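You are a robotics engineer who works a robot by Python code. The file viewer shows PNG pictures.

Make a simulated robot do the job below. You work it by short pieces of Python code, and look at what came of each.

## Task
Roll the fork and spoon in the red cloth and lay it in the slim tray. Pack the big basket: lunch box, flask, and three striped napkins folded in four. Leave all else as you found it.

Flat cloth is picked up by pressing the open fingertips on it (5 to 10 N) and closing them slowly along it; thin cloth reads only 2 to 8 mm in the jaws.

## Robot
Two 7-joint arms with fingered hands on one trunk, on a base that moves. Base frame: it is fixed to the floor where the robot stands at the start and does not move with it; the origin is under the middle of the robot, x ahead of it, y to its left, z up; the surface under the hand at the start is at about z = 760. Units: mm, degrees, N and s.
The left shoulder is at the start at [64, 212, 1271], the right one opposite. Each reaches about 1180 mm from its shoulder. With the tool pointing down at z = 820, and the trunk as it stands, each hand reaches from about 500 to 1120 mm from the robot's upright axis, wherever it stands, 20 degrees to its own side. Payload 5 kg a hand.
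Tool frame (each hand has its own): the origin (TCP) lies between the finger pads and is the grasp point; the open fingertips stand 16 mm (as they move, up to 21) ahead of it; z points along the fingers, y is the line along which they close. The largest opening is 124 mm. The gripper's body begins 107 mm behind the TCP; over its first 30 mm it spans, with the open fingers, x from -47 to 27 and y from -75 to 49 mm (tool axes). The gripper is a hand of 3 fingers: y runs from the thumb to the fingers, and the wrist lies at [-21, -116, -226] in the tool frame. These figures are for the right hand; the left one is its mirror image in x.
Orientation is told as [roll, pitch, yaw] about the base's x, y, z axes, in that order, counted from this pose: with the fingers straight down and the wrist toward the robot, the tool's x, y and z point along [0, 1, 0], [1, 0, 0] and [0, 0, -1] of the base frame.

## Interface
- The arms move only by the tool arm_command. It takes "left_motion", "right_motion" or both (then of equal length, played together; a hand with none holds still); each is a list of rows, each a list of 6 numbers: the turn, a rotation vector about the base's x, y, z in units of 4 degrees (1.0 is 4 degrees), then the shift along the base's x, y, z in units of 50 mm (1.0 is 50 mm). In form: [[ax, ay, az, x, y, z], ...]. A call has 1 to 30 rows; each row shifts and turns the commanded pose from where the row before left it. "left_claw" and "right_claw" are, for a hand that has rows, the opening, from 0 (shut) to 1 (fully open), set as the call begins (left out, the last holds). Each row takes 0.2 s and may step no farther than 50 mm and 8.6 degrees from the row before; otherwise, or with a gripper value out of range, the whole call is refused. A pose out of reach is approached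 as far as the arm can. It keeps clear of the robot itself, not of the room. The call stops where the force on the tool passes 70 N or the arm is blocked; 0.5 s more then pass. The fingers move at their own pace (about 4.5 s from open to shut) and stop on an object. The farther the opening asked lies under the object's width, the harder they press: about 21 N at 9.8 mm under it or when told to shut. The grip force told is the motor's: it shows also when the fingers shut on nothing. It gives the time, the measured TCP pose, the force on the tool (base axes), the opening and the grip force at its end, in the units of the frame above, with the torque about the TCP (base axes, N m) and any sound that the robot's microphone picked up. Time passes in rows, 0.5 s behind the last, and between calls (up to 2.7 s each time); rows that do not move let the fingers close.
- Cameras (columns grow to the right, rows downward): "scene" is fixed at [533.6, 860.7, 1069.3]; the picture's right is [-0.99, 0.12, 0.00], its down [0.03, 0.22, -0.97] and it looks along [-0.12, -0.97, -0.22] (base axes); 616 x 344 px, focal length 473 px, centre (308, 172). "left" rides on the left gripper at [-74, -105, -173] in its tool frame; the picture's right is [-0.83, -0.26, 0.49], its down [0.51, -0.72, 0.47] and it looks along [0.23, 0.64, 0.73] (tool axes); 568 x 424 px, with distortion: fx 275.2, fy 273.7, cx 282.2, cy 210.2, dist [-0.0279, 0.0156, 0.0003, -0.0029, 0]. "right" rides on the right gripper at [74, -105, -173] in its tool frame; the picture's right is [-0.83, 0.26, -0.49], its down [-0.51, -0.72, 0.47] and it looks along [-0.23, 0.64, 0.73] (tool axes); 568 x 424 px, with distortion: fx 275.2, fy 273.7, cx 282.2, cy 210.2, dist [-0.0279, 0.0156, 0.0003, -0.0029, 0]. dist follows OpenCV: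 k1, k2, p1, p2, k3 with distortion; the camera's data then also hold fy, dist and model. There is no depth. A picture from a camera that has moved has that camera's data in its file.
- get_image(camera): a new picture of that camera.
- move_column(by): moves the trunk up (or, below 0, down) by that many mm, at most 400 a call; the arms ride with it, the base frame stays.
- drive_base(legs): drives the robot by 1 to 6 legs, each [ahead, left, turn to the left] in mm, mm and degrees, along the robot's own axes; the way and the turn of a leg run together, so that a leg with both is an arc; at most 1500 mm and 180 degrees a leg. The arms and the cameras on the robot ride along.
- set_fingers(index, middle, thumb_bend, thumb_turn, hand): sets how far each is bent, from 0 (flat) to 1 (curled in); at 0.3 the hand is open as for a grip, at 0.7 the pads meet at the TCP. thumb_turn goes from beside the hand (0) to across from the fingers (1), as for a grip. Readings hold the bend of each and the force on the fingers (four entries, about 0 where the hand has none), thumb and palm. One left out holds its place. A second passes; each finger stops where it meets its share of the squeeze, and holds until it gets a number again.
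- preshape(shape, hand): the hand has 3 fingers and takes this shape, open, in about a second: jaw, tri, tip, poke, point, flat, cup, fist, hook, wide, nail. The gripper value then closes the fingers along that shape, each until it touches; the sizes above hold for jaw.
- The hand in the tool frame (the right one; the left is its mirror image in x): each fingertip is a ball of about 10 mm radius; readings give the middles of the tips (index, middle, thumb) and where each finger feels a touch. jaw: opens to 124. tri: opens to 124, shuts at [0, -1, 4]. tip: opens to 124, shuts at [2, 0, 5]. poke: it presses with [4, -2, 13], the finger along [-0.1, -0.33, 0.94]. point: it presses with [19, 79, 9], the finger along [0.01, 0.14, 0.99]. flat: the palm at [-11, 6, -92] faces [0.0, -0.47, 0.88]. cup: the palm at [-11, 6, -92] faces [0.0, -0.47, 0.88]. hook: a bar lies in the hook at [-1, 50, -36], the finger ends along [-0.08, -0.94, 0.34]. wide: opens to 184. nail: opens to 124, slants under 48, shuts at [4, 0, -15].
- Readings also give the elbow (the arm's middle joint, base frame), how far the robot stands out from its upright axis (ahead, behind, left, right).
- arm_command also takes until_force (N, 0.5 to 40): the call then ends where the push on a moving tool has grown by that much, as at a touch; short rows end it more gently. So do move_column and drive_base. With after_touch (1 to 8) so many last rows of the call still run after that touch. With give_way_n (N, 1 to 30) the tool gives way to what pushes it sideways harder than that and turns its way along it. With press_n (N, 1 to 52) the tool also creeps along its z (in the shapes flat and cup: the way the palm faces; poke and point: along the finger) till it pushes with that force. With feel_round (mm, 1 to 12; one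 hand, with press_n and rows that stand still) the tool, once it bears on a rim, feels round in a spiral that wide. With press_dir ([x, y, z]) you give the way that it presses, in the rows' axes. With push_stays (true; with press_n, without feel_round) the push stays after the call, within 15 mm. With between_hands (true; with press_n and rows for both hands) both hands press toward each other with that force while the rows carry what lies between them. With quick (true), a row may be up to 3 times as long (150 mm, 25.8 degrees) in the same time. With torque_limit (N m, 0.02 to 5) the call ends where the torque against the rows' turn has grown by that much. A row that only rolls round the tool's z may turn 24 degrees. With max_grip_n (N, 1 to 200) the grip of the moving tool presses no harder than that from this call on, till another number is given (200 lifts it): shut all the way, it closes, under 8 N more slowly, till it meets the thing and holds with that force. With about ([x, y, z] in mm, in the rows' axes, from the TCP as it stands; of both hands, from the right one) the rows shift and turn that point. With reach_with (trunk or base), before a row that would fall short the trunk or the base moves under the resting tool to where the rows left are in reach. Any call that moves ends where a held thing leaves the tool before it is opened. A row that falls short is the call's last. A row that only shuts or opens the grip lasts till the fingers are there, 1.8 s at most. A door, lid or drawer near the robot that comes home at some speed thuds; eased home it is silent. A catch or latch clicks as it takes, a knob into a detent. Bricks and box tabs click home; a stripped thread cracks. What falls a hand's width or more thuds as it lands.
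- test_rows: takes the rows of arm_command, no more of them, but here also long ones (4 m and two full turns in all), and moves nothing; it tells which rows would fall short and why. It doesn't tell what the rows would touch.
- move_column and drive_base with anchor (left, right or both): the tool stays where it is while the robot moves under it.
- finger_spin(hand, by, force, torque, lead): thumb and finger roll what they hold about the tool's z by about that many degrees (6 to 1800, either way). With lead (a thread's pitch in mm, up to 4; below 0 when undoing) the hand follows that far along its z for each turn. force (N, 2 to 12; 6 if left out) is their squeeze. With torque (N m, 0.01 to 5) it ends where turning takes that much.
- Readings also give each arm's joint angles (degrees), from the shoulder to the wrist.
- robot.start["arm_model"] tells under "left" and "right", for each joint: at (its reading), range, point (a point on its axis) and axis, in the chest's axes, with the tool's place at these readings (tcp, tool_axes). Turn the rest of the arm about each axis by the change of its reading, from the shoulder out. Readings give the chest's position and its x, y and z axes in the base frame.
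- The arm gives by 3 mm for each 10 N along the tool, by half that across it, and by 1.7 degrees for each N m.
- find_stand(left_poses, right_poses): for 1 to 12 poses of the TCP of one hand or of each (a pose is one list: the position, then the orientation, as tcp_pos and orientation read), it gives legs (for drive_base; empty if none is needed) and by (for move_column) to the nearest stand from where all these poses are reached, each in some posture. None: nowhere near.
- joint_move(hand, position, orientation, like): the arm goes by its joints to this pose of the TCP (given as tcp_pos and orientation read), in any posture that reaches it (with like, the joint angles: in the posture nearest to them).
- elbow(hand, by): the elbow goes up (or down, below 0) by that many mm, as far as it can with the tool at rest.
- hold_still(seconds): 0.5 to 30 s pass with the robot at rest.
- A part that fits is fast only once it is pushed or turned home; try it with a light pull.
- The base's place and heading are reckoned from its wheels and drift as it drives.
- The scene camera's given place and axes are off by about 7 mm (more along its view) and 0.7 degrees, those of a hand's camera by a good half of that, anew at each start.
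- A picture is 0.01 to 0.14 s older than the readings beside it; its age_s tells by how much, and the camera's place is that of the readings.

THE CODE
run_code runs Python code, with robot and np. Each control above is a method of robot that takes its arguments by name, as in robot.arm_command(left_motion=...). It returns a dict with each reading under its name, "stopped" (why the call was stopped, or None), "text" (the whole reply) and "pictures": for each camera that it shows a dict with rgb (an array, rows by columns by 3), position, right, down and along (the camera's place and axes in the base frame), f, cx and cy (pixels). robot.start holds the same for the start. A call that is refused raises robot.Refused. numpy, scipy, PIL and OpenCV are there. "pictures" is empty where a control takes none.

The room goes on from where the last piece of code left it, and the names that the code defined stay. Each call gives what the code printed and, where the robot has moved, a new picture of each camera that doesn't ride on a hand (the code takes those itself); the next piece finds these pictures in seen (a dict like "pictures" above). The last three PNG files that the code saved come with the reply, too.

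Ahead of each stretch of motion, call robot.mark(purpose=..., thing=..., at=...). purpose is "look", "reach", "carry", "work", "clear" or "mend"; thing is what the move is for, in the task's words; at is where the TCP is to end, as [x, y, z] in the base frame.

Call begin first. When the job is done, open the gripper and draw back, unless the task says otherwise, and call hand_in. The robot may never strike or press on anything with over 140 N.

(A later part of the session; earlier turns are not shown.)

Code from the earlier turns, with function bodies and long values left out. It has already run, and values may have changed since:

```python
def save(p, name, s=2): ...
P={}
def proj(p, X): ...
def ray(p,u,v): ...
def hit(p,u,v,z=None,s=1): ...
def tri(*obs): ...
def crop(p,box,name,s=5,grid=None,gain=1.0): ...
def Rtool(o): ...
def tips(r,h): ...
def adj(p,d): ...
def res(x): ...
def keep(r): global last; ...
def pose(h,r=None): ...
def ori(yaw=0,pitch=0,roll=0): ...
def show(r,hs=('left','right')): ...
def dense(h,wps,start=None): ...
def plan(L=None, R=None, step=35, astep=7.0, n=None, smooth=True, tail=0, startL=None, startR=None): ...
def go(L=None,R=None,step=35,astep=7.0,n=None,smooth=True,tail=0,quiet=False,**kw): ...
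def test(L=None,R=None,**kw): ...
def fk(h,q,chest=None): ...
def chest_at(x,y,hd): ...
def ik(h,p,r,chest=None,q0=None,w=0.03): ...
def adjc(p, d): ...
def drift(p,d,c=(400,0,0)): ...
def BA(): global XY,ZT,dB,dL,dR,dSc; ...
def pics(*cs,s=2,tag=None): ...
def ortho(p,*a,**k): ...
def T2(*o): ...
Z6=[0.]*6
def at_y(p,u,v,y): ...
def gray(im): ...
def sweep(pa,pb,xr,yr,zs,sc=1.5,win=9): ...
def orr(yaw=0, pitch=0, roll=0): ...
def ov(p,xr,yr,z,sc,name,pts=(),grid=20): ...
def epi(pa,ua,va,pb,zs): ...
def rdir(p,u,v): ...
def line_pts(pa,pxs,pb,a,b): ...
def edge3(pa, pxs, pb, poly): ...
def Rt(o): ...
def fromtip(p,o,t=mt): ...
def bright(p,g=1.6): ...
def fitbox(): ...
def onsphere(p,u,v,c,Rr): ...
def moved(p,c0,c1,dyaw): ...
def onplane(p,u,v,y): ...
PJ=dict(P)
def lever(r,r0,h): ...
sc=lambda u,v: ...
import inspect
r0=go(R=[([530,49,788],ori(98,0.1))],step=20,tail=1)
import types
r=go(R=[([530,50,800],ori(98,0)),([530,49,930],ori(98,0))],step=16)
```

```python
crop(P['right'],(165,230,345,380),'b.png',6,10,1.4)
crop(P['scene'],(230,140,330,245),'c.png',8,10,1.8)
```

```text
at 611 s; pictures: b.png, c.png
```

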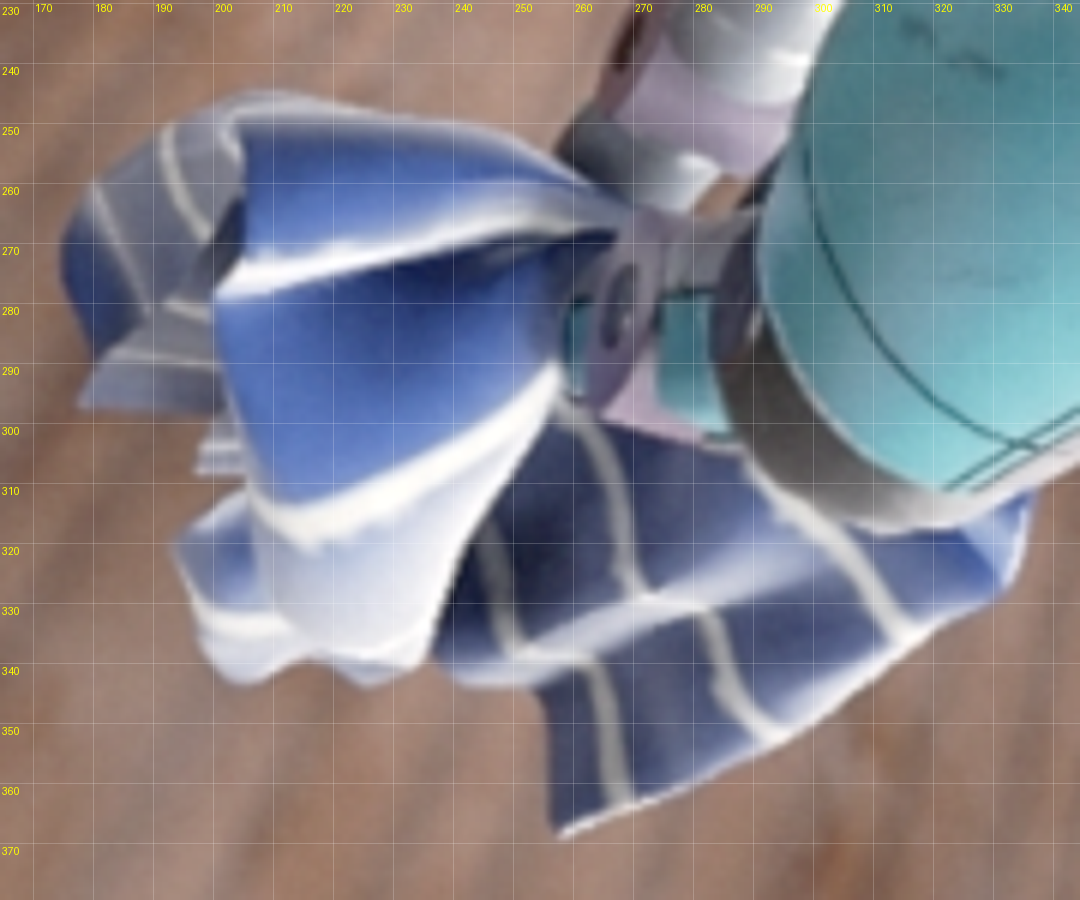

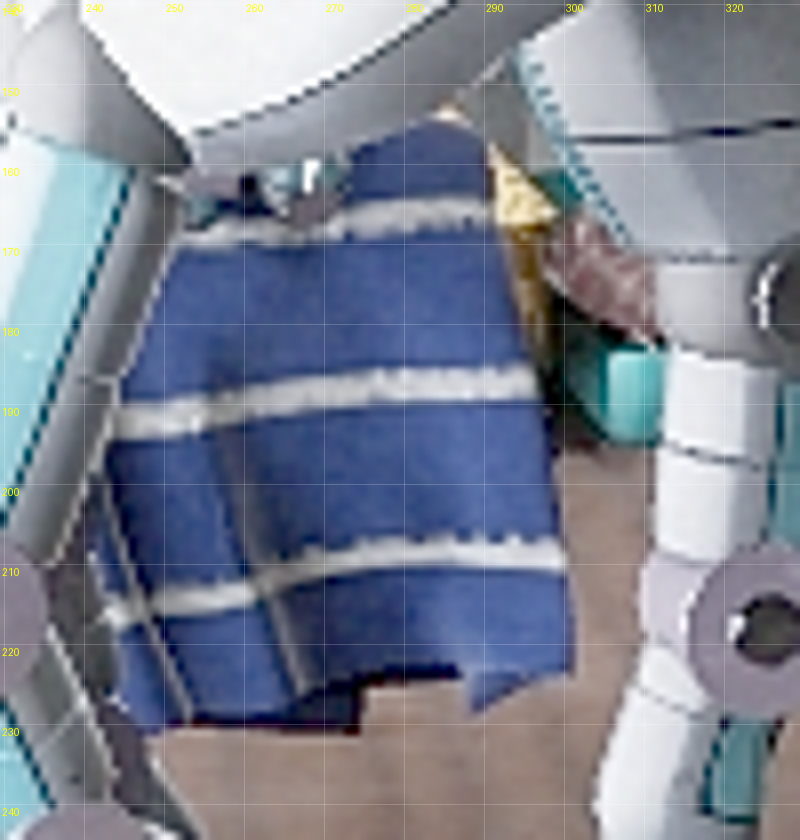

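```python
print(T2((PJ['left'],533,348),(P['left'],605,486)))
print(PJ['left']['position'],P['left']['position'])
crop(P['left'],(285,115,450,255),'a.png',6,10,1.3)
crop(PJ['left'],(235,75,400,215),'b.png',6,10,1.3)
crop(P['scene'],(55,280,220,344),'c.png',6,10,1.3)
```

```text
(array([607.1, 437.5, 772.6]), array([0.3, 0.3]))
[ 300.1197494   345.95131986 1036.01143637] [ 441.95396037  301.73451654 1076.10189171]
at 611 s; pictures: a.png, b.png, c.png
```

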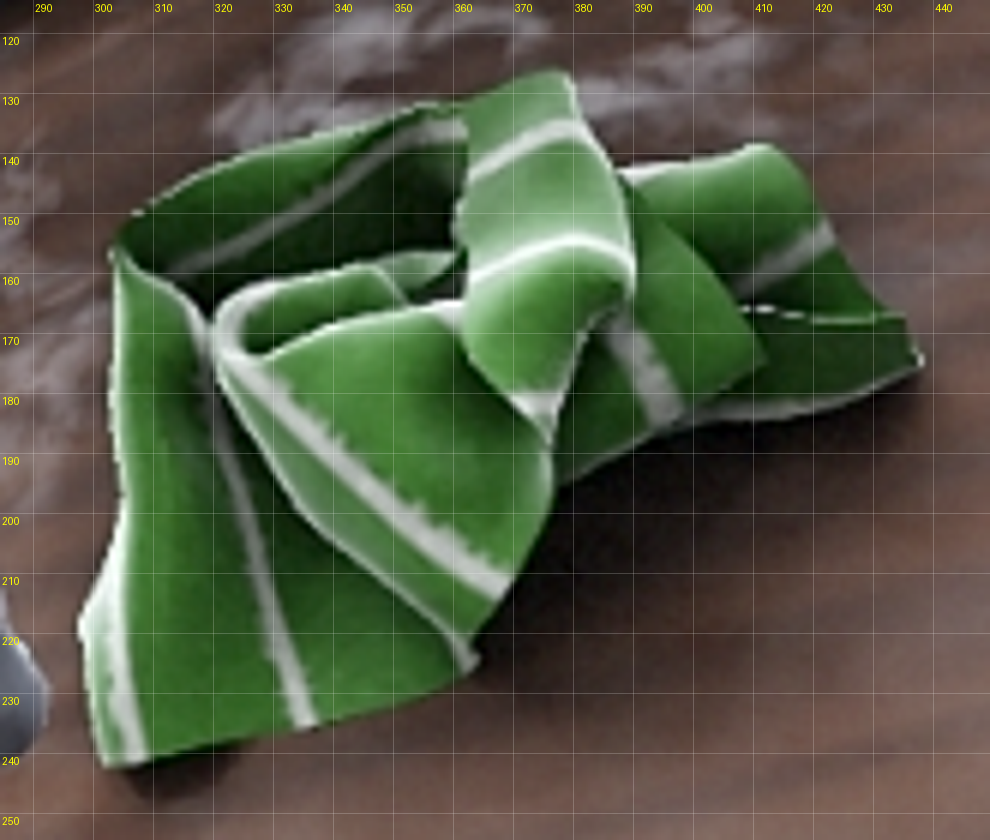

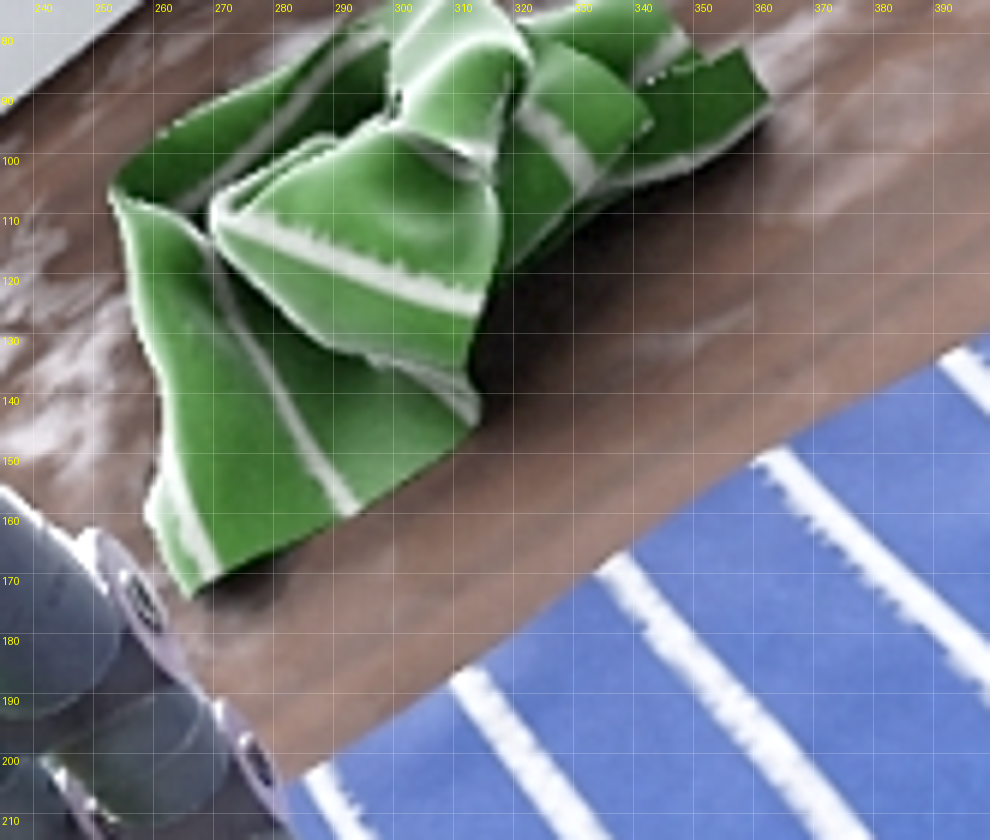

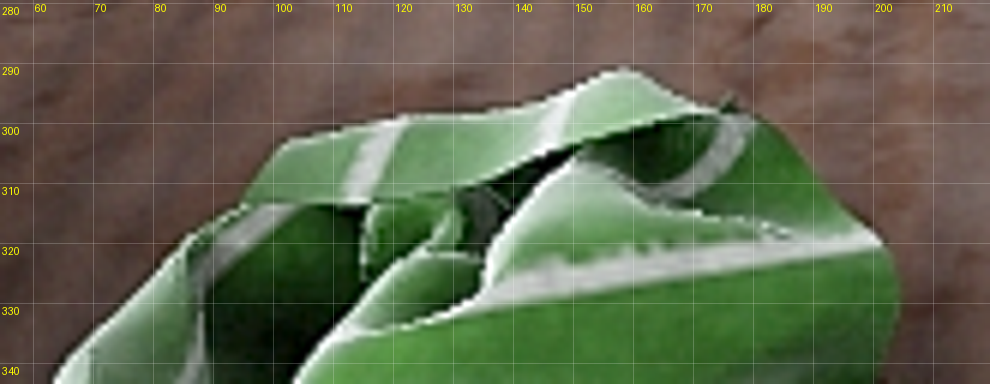

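```python
def T1(*o):
    X,e=tri(*o); return X.round(1),np.round(e,1)
A,B=P['left'],PJ['left']
for nm,a,b in [('s1 hem',(306.5,241),(269.5,171)),('s2 hem',(335,236),(292.5,160)),('s3 hem',(363,225),(314,144)),('kink',(298,219),(259,159)),('top kink',(303,157),(253,107)),('far corner',(438,175),(363,92)),('tip',(375,186),(314,102))]:
    print(nm,T1((A,*a),(B,*b)))
ov(P['left'],(560,820),(230,500),775,3.4,'a.png')
```

```text
s1 hem (array([607.9, 431. , 773.6]), array([0.3, 0.3]))
s2 hem (array([606.8, 393.4, 768. ]), array([0.6, 0.6]))
s3 hem (array([611.1, 355.4, 767.8]), array([0.2, 0.2]))
kink (array([645.1, 440.5, 774.4]), array([0.3, 0.3]))
top kink (array([717.8, 408. , 812.5]), array([0.5, 0.5]))
far corner (array([648.1, 257.2, 768.3]), array([0.5, 0.5]))
tip (array([629.3, 325.5, 814. ]), array([0.7, 0.7]))
at 611 s; pictures: a.png
```

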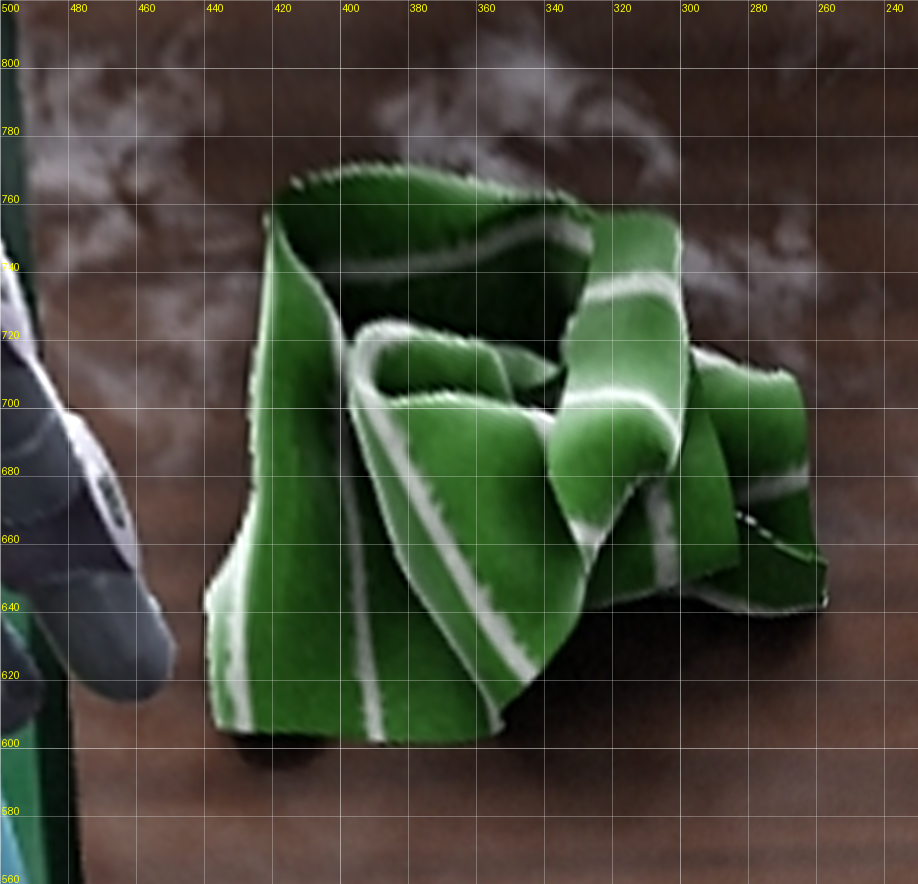

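```python
Rw=[([528,20,965],ori(88,0)),([518,-170,992],ori(45,0)),([506,-376,975],ori(5,0))]
Lw=[([560,412,895],ori(10,0)),([600,420,875],ori(3,0)),([625,422,850],ori(0,-0.4))]
test(Lw,Rw)
robot.mark(purpose='carry',thing='blue striped napkin',at=[506,-376,975])
r=go(L=Lw,R=Rw,step=26,astep=6)
pics('right','left','scene',s=2)
```

```text
12 rows: every row is in reach
left fingertips at the last pose, as now bent (base frame): [[659.0, 413.0, 845.0], [660.0, 438.0, 845.0], [589.0, 422.0, 847.0]]
right fingertips at the last pose, as now bent (base frame): [[509.0, -367.0, 970.0], [512.0, -392.0, 970.0], [491.0, -378.0, 971.0]]
t 614.9 stopped: None base [-66.3, -108.0, 4.1]
  left [625.0, 422.0, 850.4] [-0.2, -0.4, -0.1] F [-0.3, -0.1, 0.4] w 49.1 grip 0.1 ff [0.0, 0.1, 0.0, 0.0, 0.1, 0.1] 
     q [102.7, 73.3, -99.7, 97.7, 61.9, -36.3, 35.2] elb [111.0, 563.0, 1231.0]
  right [505.7, -376.3, 975.6] [-0.1, -0.1, 5.0] F [0.0, 0.5, -0.2] w 0.0 grip 21.1 ff [0.0, 0.1, 0.1, 0.0, 0.0, 0.0] 
     q [132.2, 79.8, -120.5, 138.0, 47.3, -62.0, 69.6] elb [159.9, -774.0, 1289.1]
at 616 s; pictures: scene, right.png, left.png, scene.png
```

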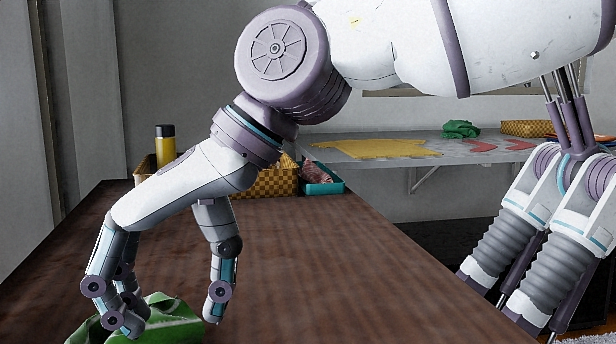

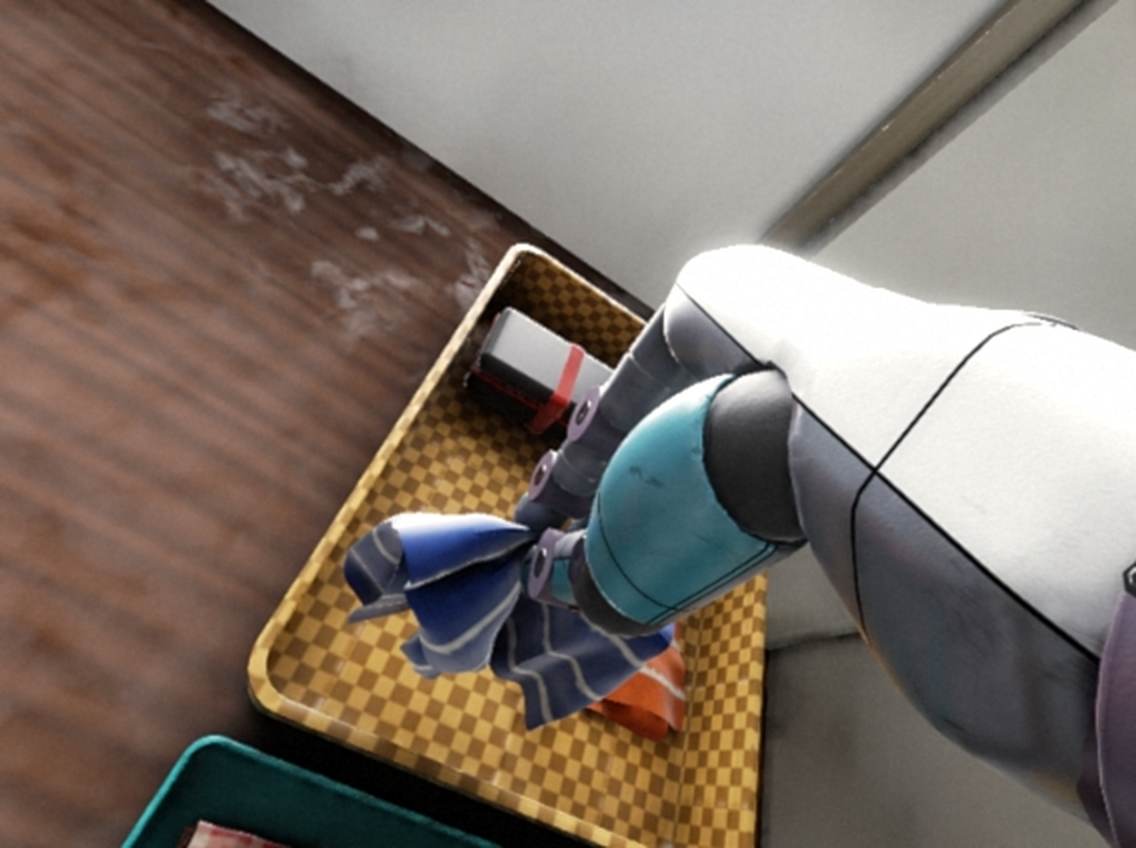

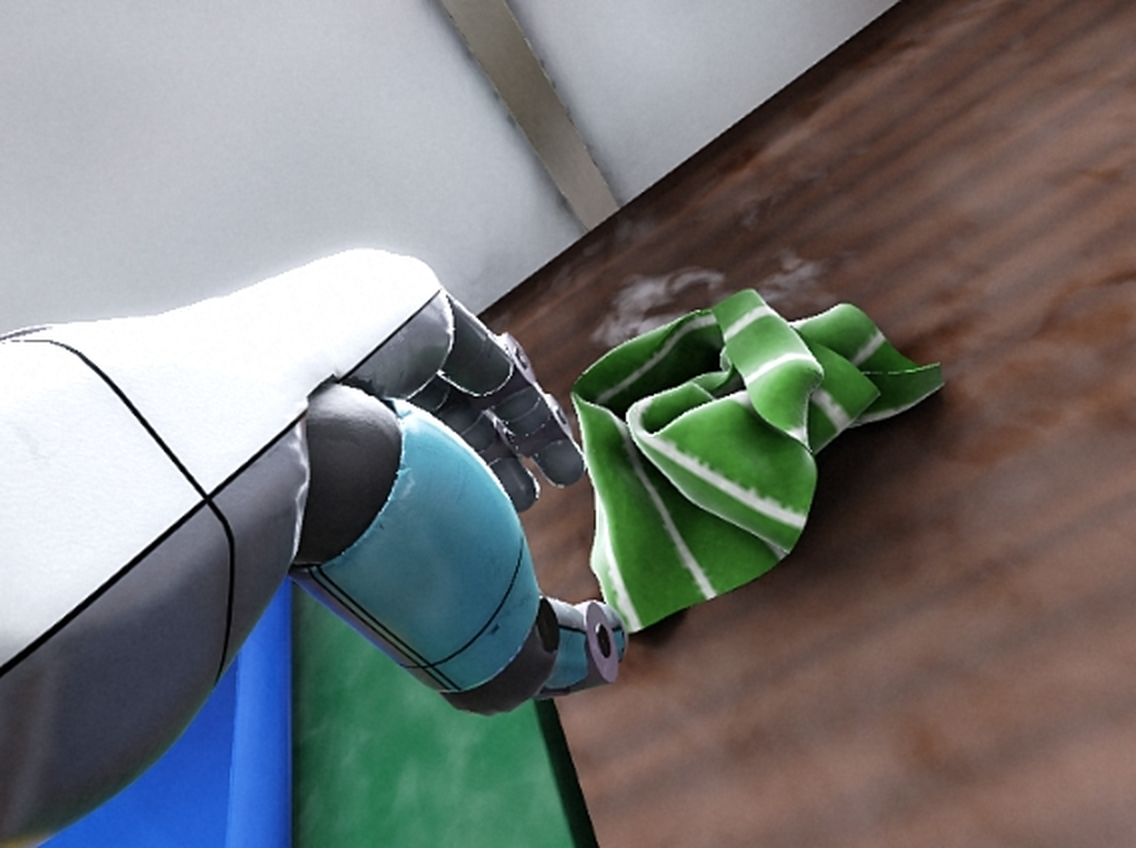

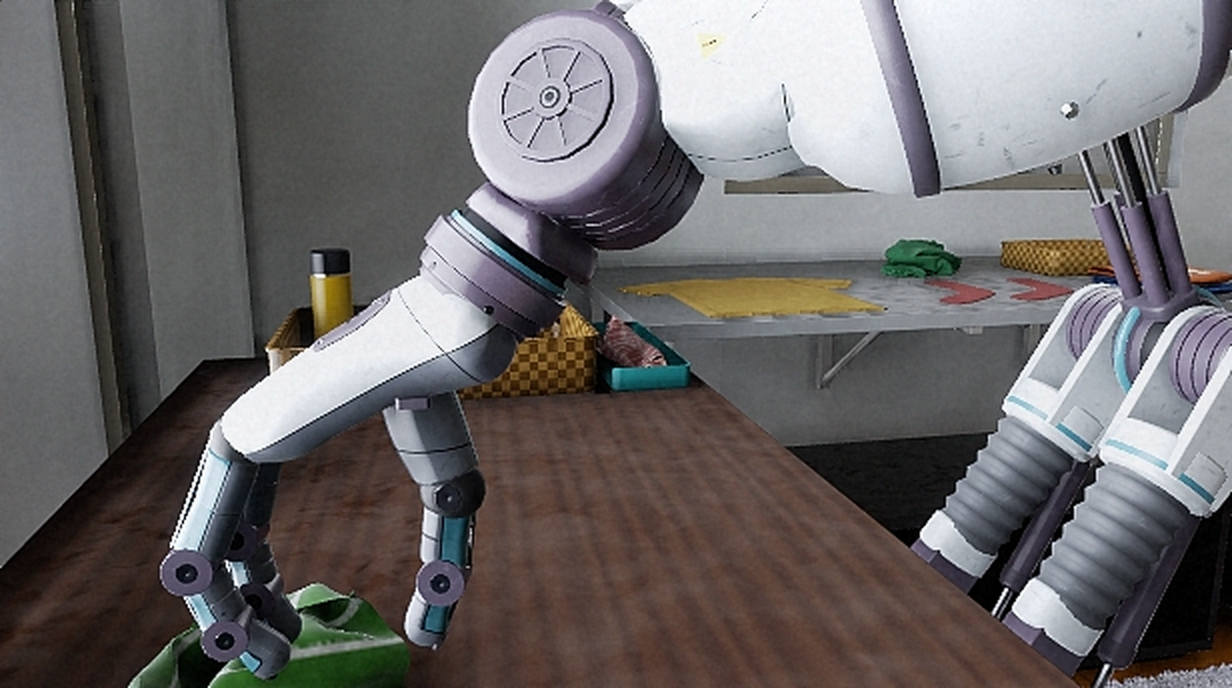

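```python
ov(P['right'],(380,860),(-680,-240),768,2.0,'a.png',[pose('right')[0]])
crop(P['right'],(160,240,360,385),'b.png',5,10,1.4)
for nm,u,v in [('rim near-left',255,680),('rim far-left',520,247),('rim mid',385,450)]: print(nm,hit(P['right'],u,v,838,2).round())
for nm,u,v,z in [('hem corner',350,620,865),('hem bulge',345,565,880),('top',395,520,975),('fold corner',530,728,860),('cone',415,670,900)]: print(nm,hit(P['right'],u,v,z,2).round())
```

```text
rim near-left [ 432. -313.  838.]
rim far-left [ 820. -278.  838.]
rim mid [ 569. -295.  838.]
hem corner [ 468. -332.  865.]
hem bulge [ 484. -316.  880.]
top [ 473. -320.  975.]
fold corner [ 468. -440.  860.]
cone [ 455. -365.  900.]
at 616 s; pictures: a.png, b.png
```

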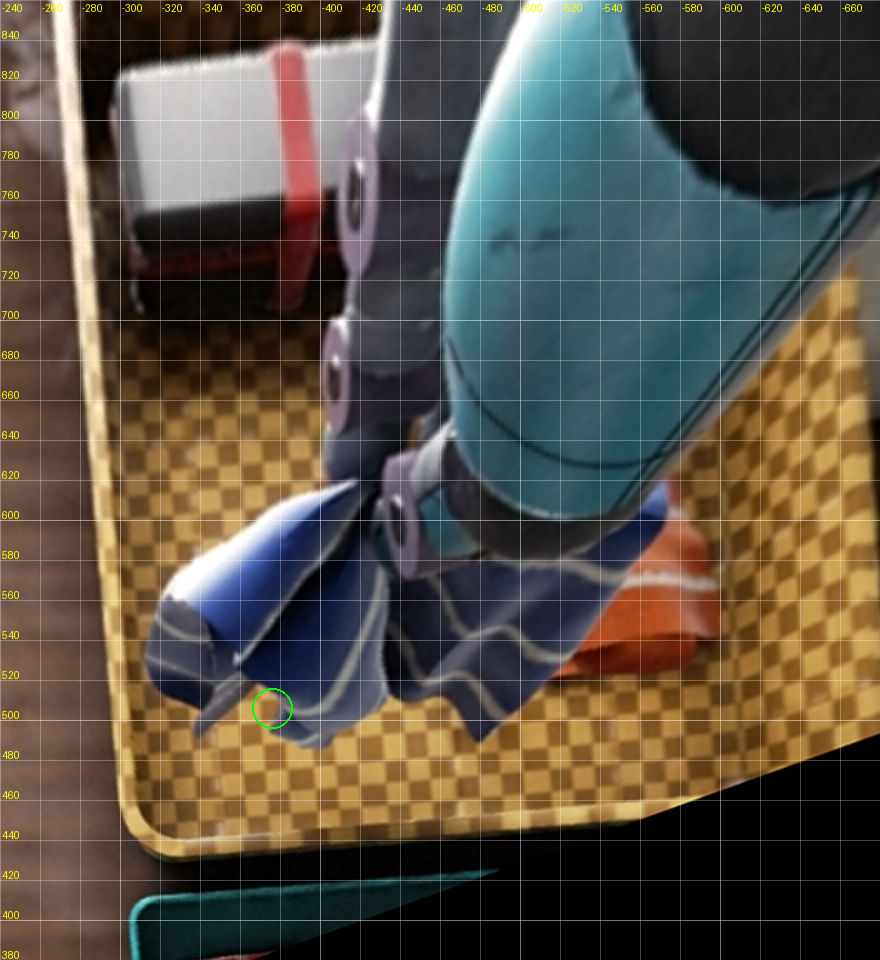

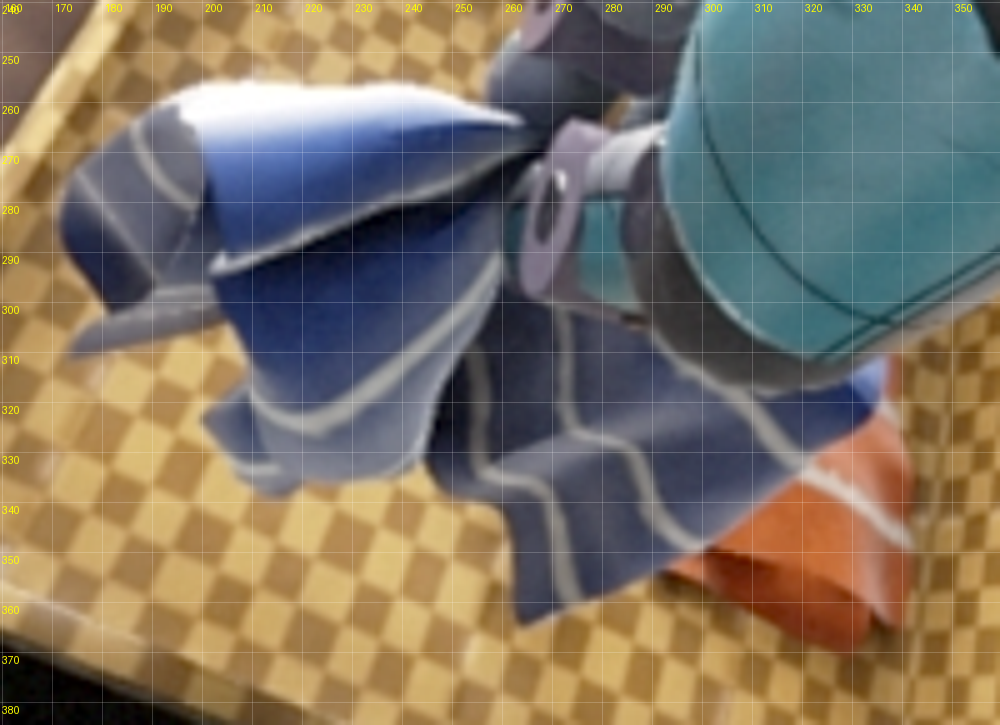

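```python
robot.mark(purpose='carry',thing='blue striped napkin',at=[610,-376,798])
r=go(R=[([502,-385,950],ori(5,0)),([502,-385,905],ori(5,0)),([514,-384,878],ori(5,4)),([564,-380,836],ori(5,16)),([610,-376,798],ori(5,30))],step=14,astep=4)
pics('right',s=2)
ov(P['right'],(400,760),(-640,-260),775,2.4,'a.png')
```

```text
t 619.6 stopped: None base [-66.2, -108.0, 4.1]
  right [611.6, -375.9, 797.4] [0.0, 30.3, 4.8] F [0.4, 0.1, -0.1] w 0.0 grip 20.9 ff [0.2, 0.1, 0.0, 0.0, 0.0, 0.1] 
     q [117.3, 53.6, -121.7, 97.9, 82.0, -56.0, 46.8] elb [346.2, -661.0, 1268.1]
at 620 s; pictures: scene, right.png, a.png
```

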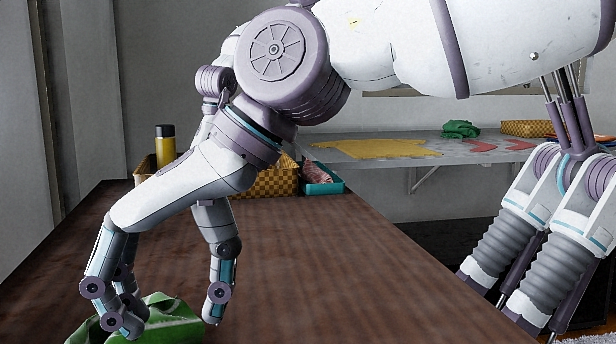

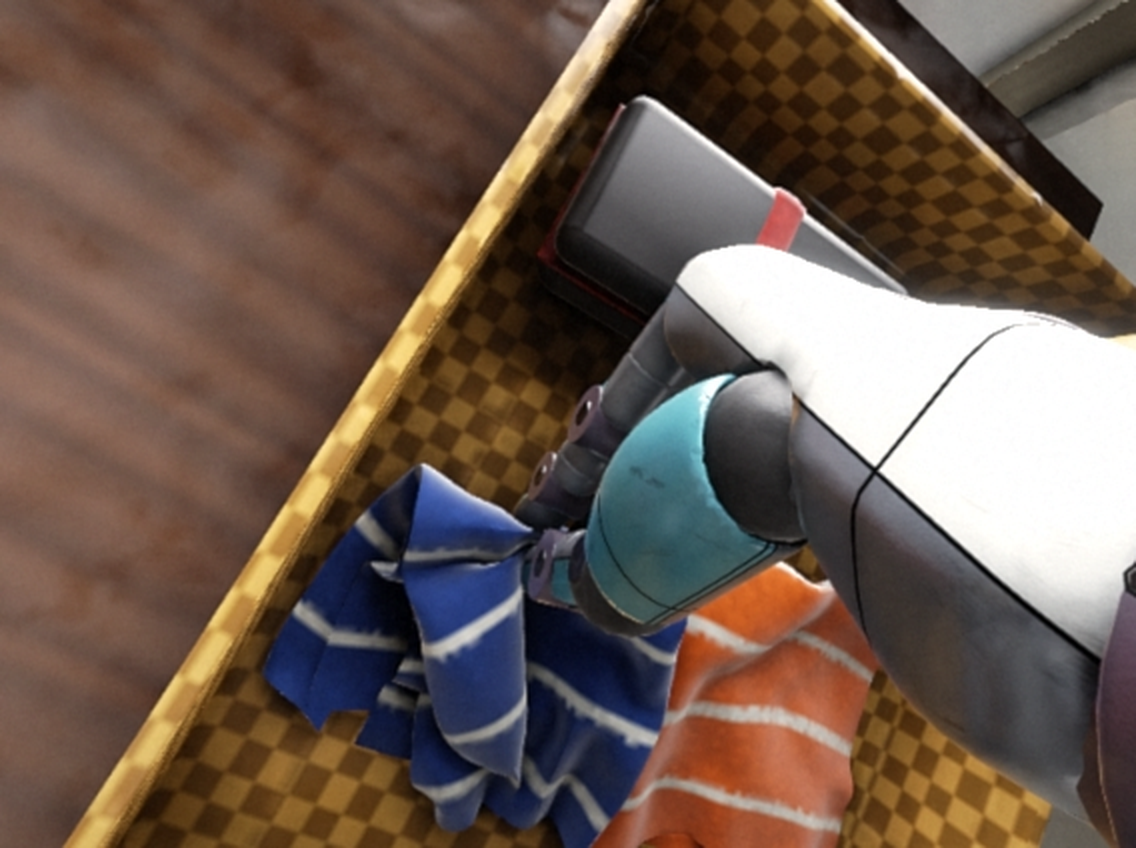

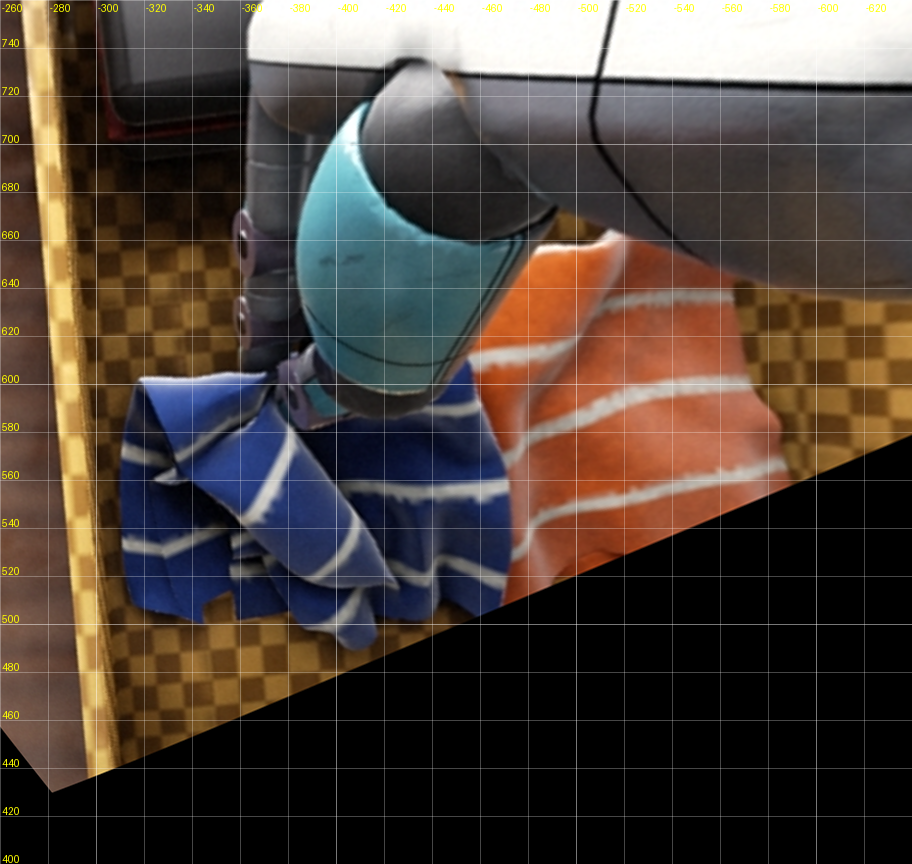

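```python
robot.mark(purpose='clear',thing='blue striped napkin',at=[545,-385,875])
r=go(R=[([616,-375.5,797],ori(5,26)),([622,-375,797],ori(5,22)),([632,-374,807],ori(5,14)),([628,-376,845],ori(5,10)),([590,-380,875],ori(5,8)),([545,-385,878],ori(5,6))],step=11,astep=3,right_claw=0.26)
pics('right',s=2)
ov(P['right'],(440,720),(-620,-280),778,3,'a.png')
PB1=dict(P)
```

```text
t 623.8 stopped: None base [-66.3, -108.0, 4.1]
  right [544.9, -384.7, 878.1] [-0.4, 5.5, 4.8] F [0.4, 0.2, -0.3] w 33.8 grip 0.0 ff [0.0, 0.0, 0.0, 0.1, 0.1, 0.1] 
     q [121.1, 72.4, -120.6, 126.3, 45.2, -55.0, 70.2] elb [217.0, -751.0, 1274.9]
at 624 s; pictures: scene, right.png, a.png
```

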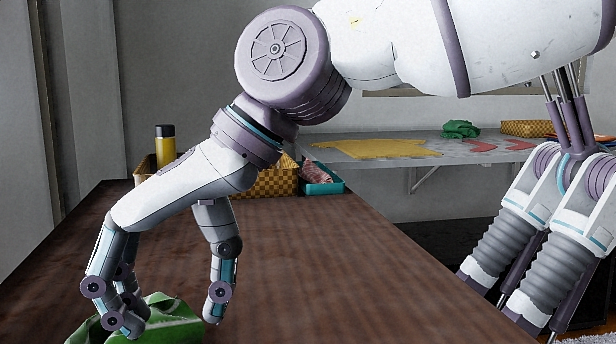

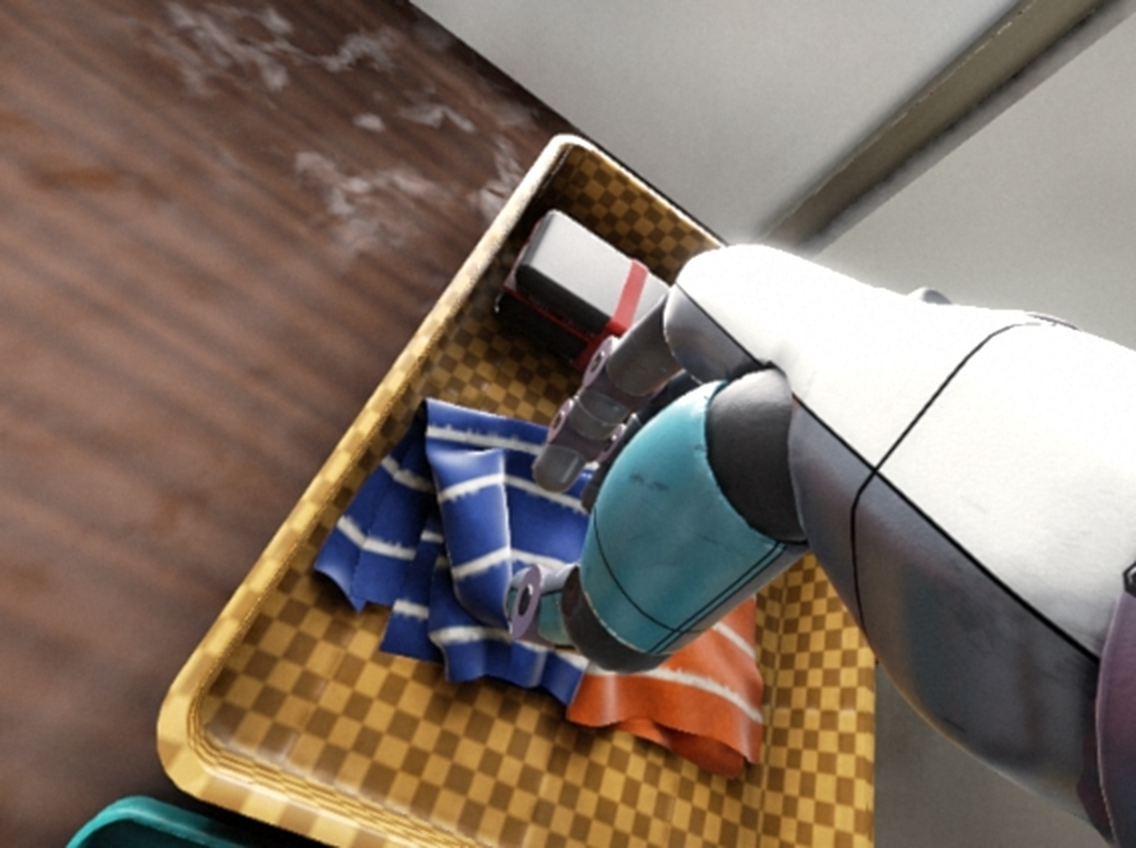

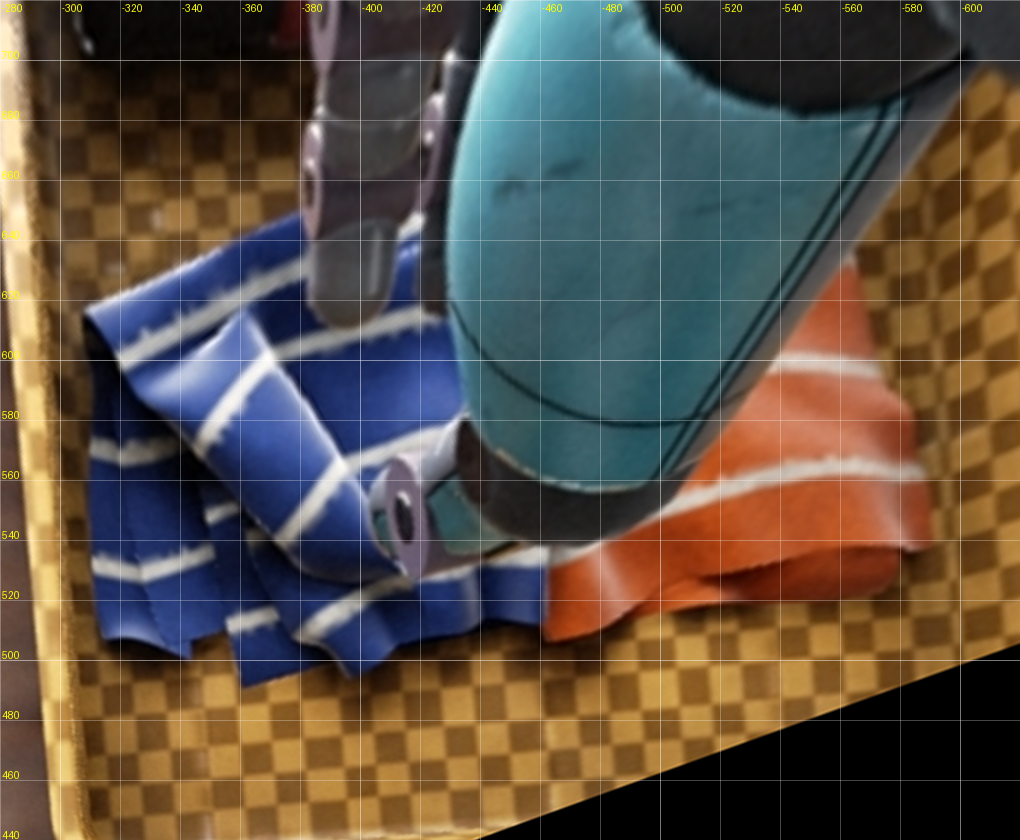

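```python
crop(P['right'],(150,190,310,360),'b.png',6,10,1.7)
```

```text
at 624 s; pictures: b.png
```

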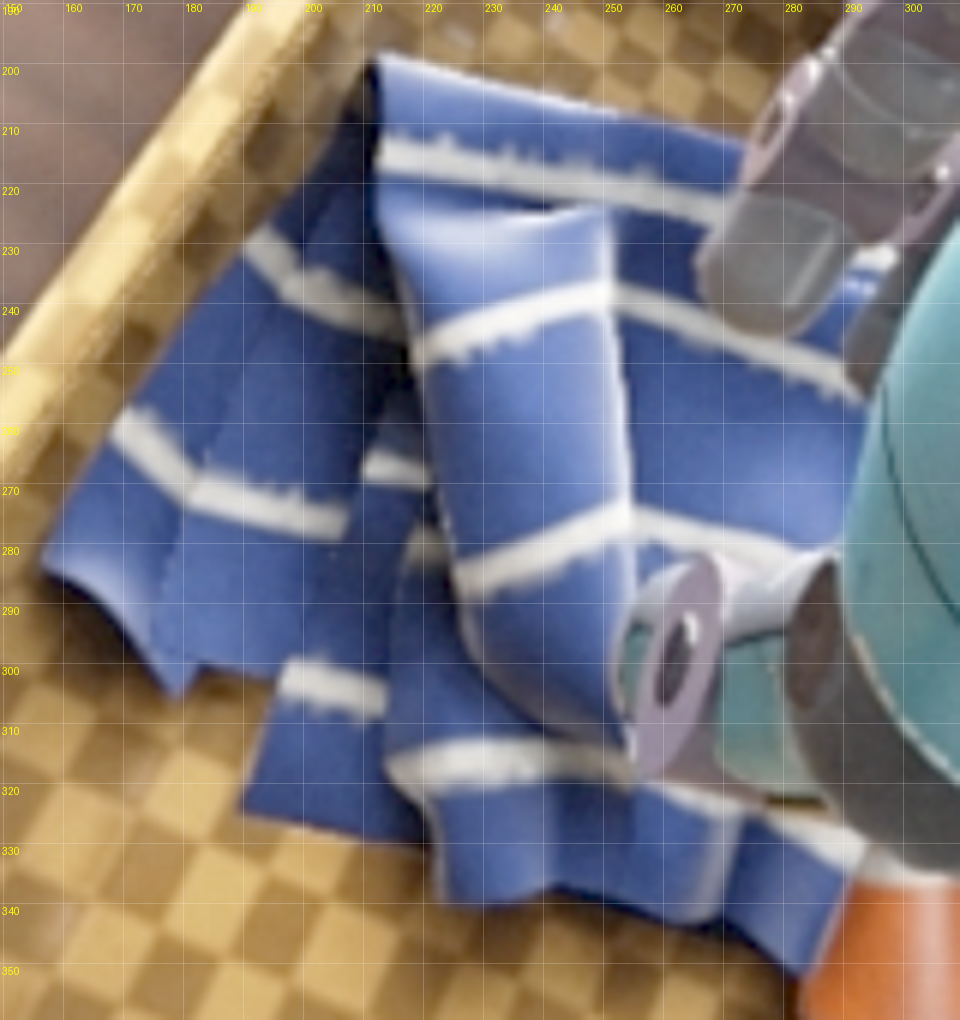

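```python
Rw=[([530,-388,875],ori(50,3)),([512,-392,845],ori(98,0))]
t=test(None,Rw+[([512,-392,785],ori(98,0)),([512,-345,795],ori(98,-22))])
```

```text
15 rows: every row is in reach
right fingertips at the last pose, as now bent (base frame): [[499.0, -321.0, 800.0], [524.0, -317.0, 799.0], [515.0, -369.0, 782.0]]
at 624 s; pictures: scene
```

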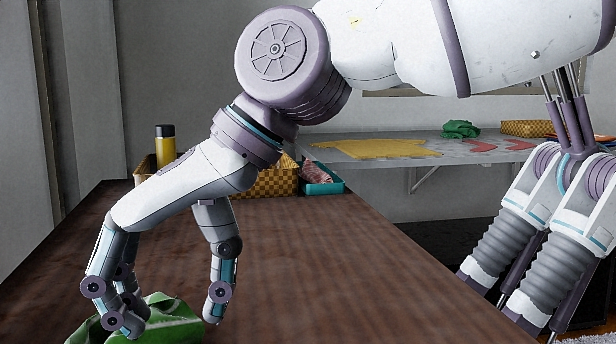

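```python
robot.mark(purpose='mend',thing='blue striped napkin',at=[514,-394,835])
r=go(R=[([530,-390,872],ori(50,3)),([514,-394,835],ori(98,0))],step=25,astep=8,right_claw=0.3)
pics('right',s=2)
ov(P['right'],(440,680),(-520,-280),778,4,'a.png',tips(r,'right'))
PB2=dict(P)
```

```text
t 626.6 stopped: None base [-66.2, -108.0, 4.1]
  right [513.7, -394.3, 835.0] [0.1, 0.1, 98.0] F [0.7, 0.4, 0.4] w 36.9 grip 0.1 ff [0.0, 0.0, 0.0, 0.0, 0.0, 0.0] 
     q [115.5, 70.4, -118.0, 106.3, 123.2, -49.5, -79.4] elb [233.1, -743.1, 1258.0]
at 627 s; pictures: scene, right.png, a.png
```

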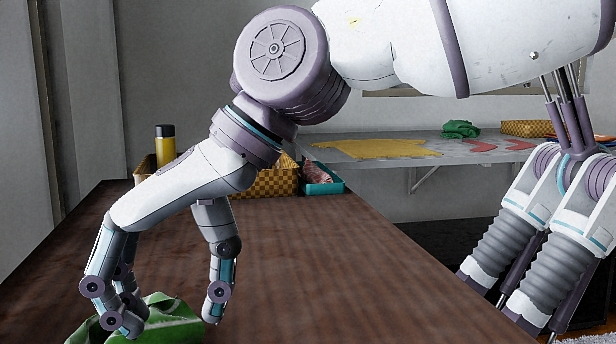

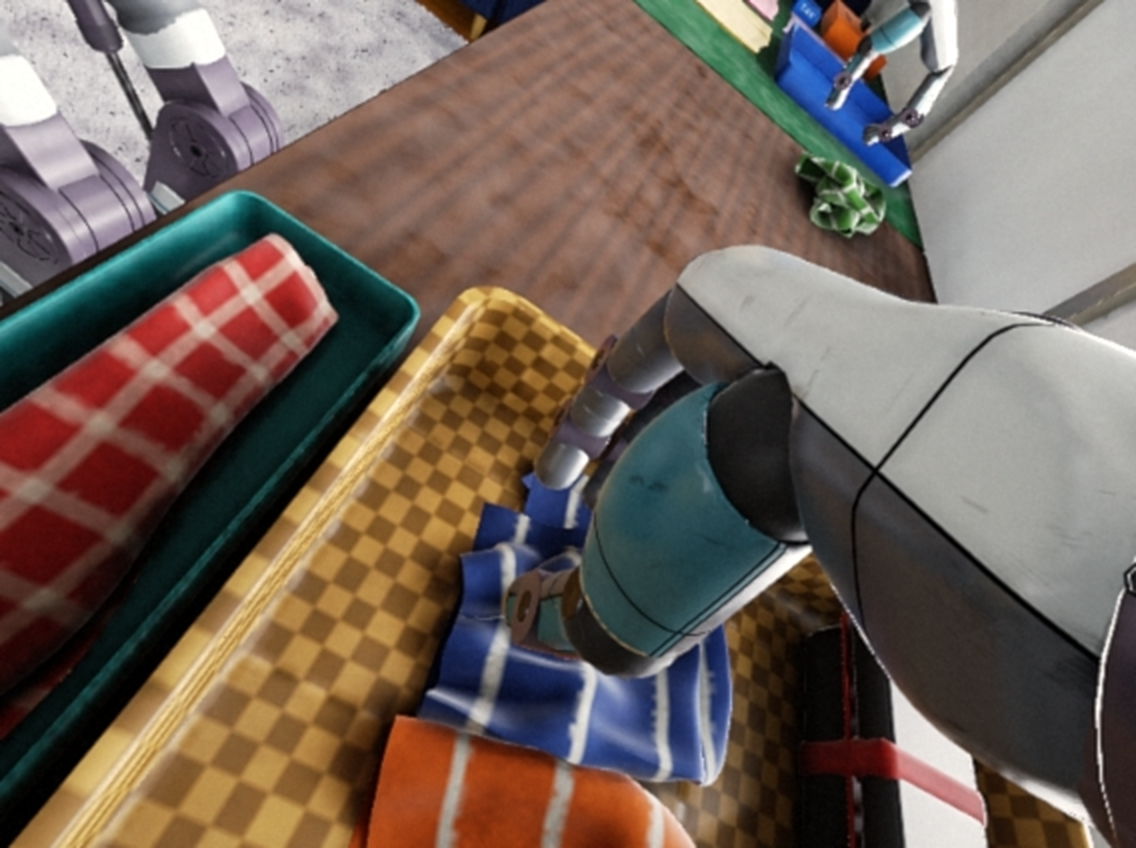

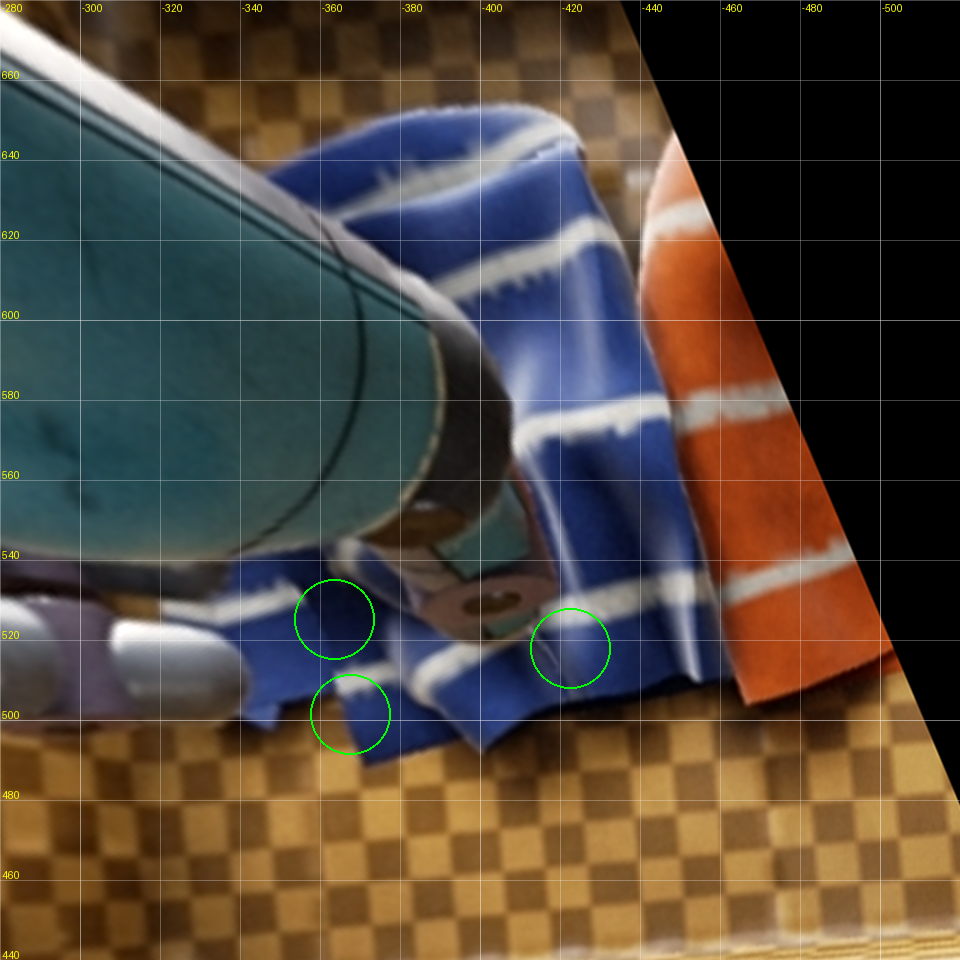

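```python
A,B=PB1['right'],PB2['right']
for nm,a,b in [('L3 corner',(189,324),(242.5,252.5)),('L4 near',(222.5,340),(231,278)),('L4 s7 edge',(214,317),(251.5,273.5)),('L1 corner',(178,305),(261.5,240.5)),('L3 s7',(197,302),(262,257))]:
    print(nm,T1((A,*a),(B,*b)))
crop(B,(200,225,310,375),'b.png',6,10,1.7)
```

```text
L3 corner (array([ 492.7, -362. ,  760.5]), array([1.3, 1.3]))
L4 near (array([ 494.4, -397. ,  771.1]), array([0.5, 0.5]))
L4 s7 edge (array([ 509.6, -379.1,  767.1]), array([0.3, 0.3]))
L1 corner (array([ 501.3, -342.1,  769.4]), array([0.9, 0.9]))
L3 s7 (array([ 512.1, -356.5,  766.8]), array([1.8, 1.8]))
at 627 s; pictures: b.png
```

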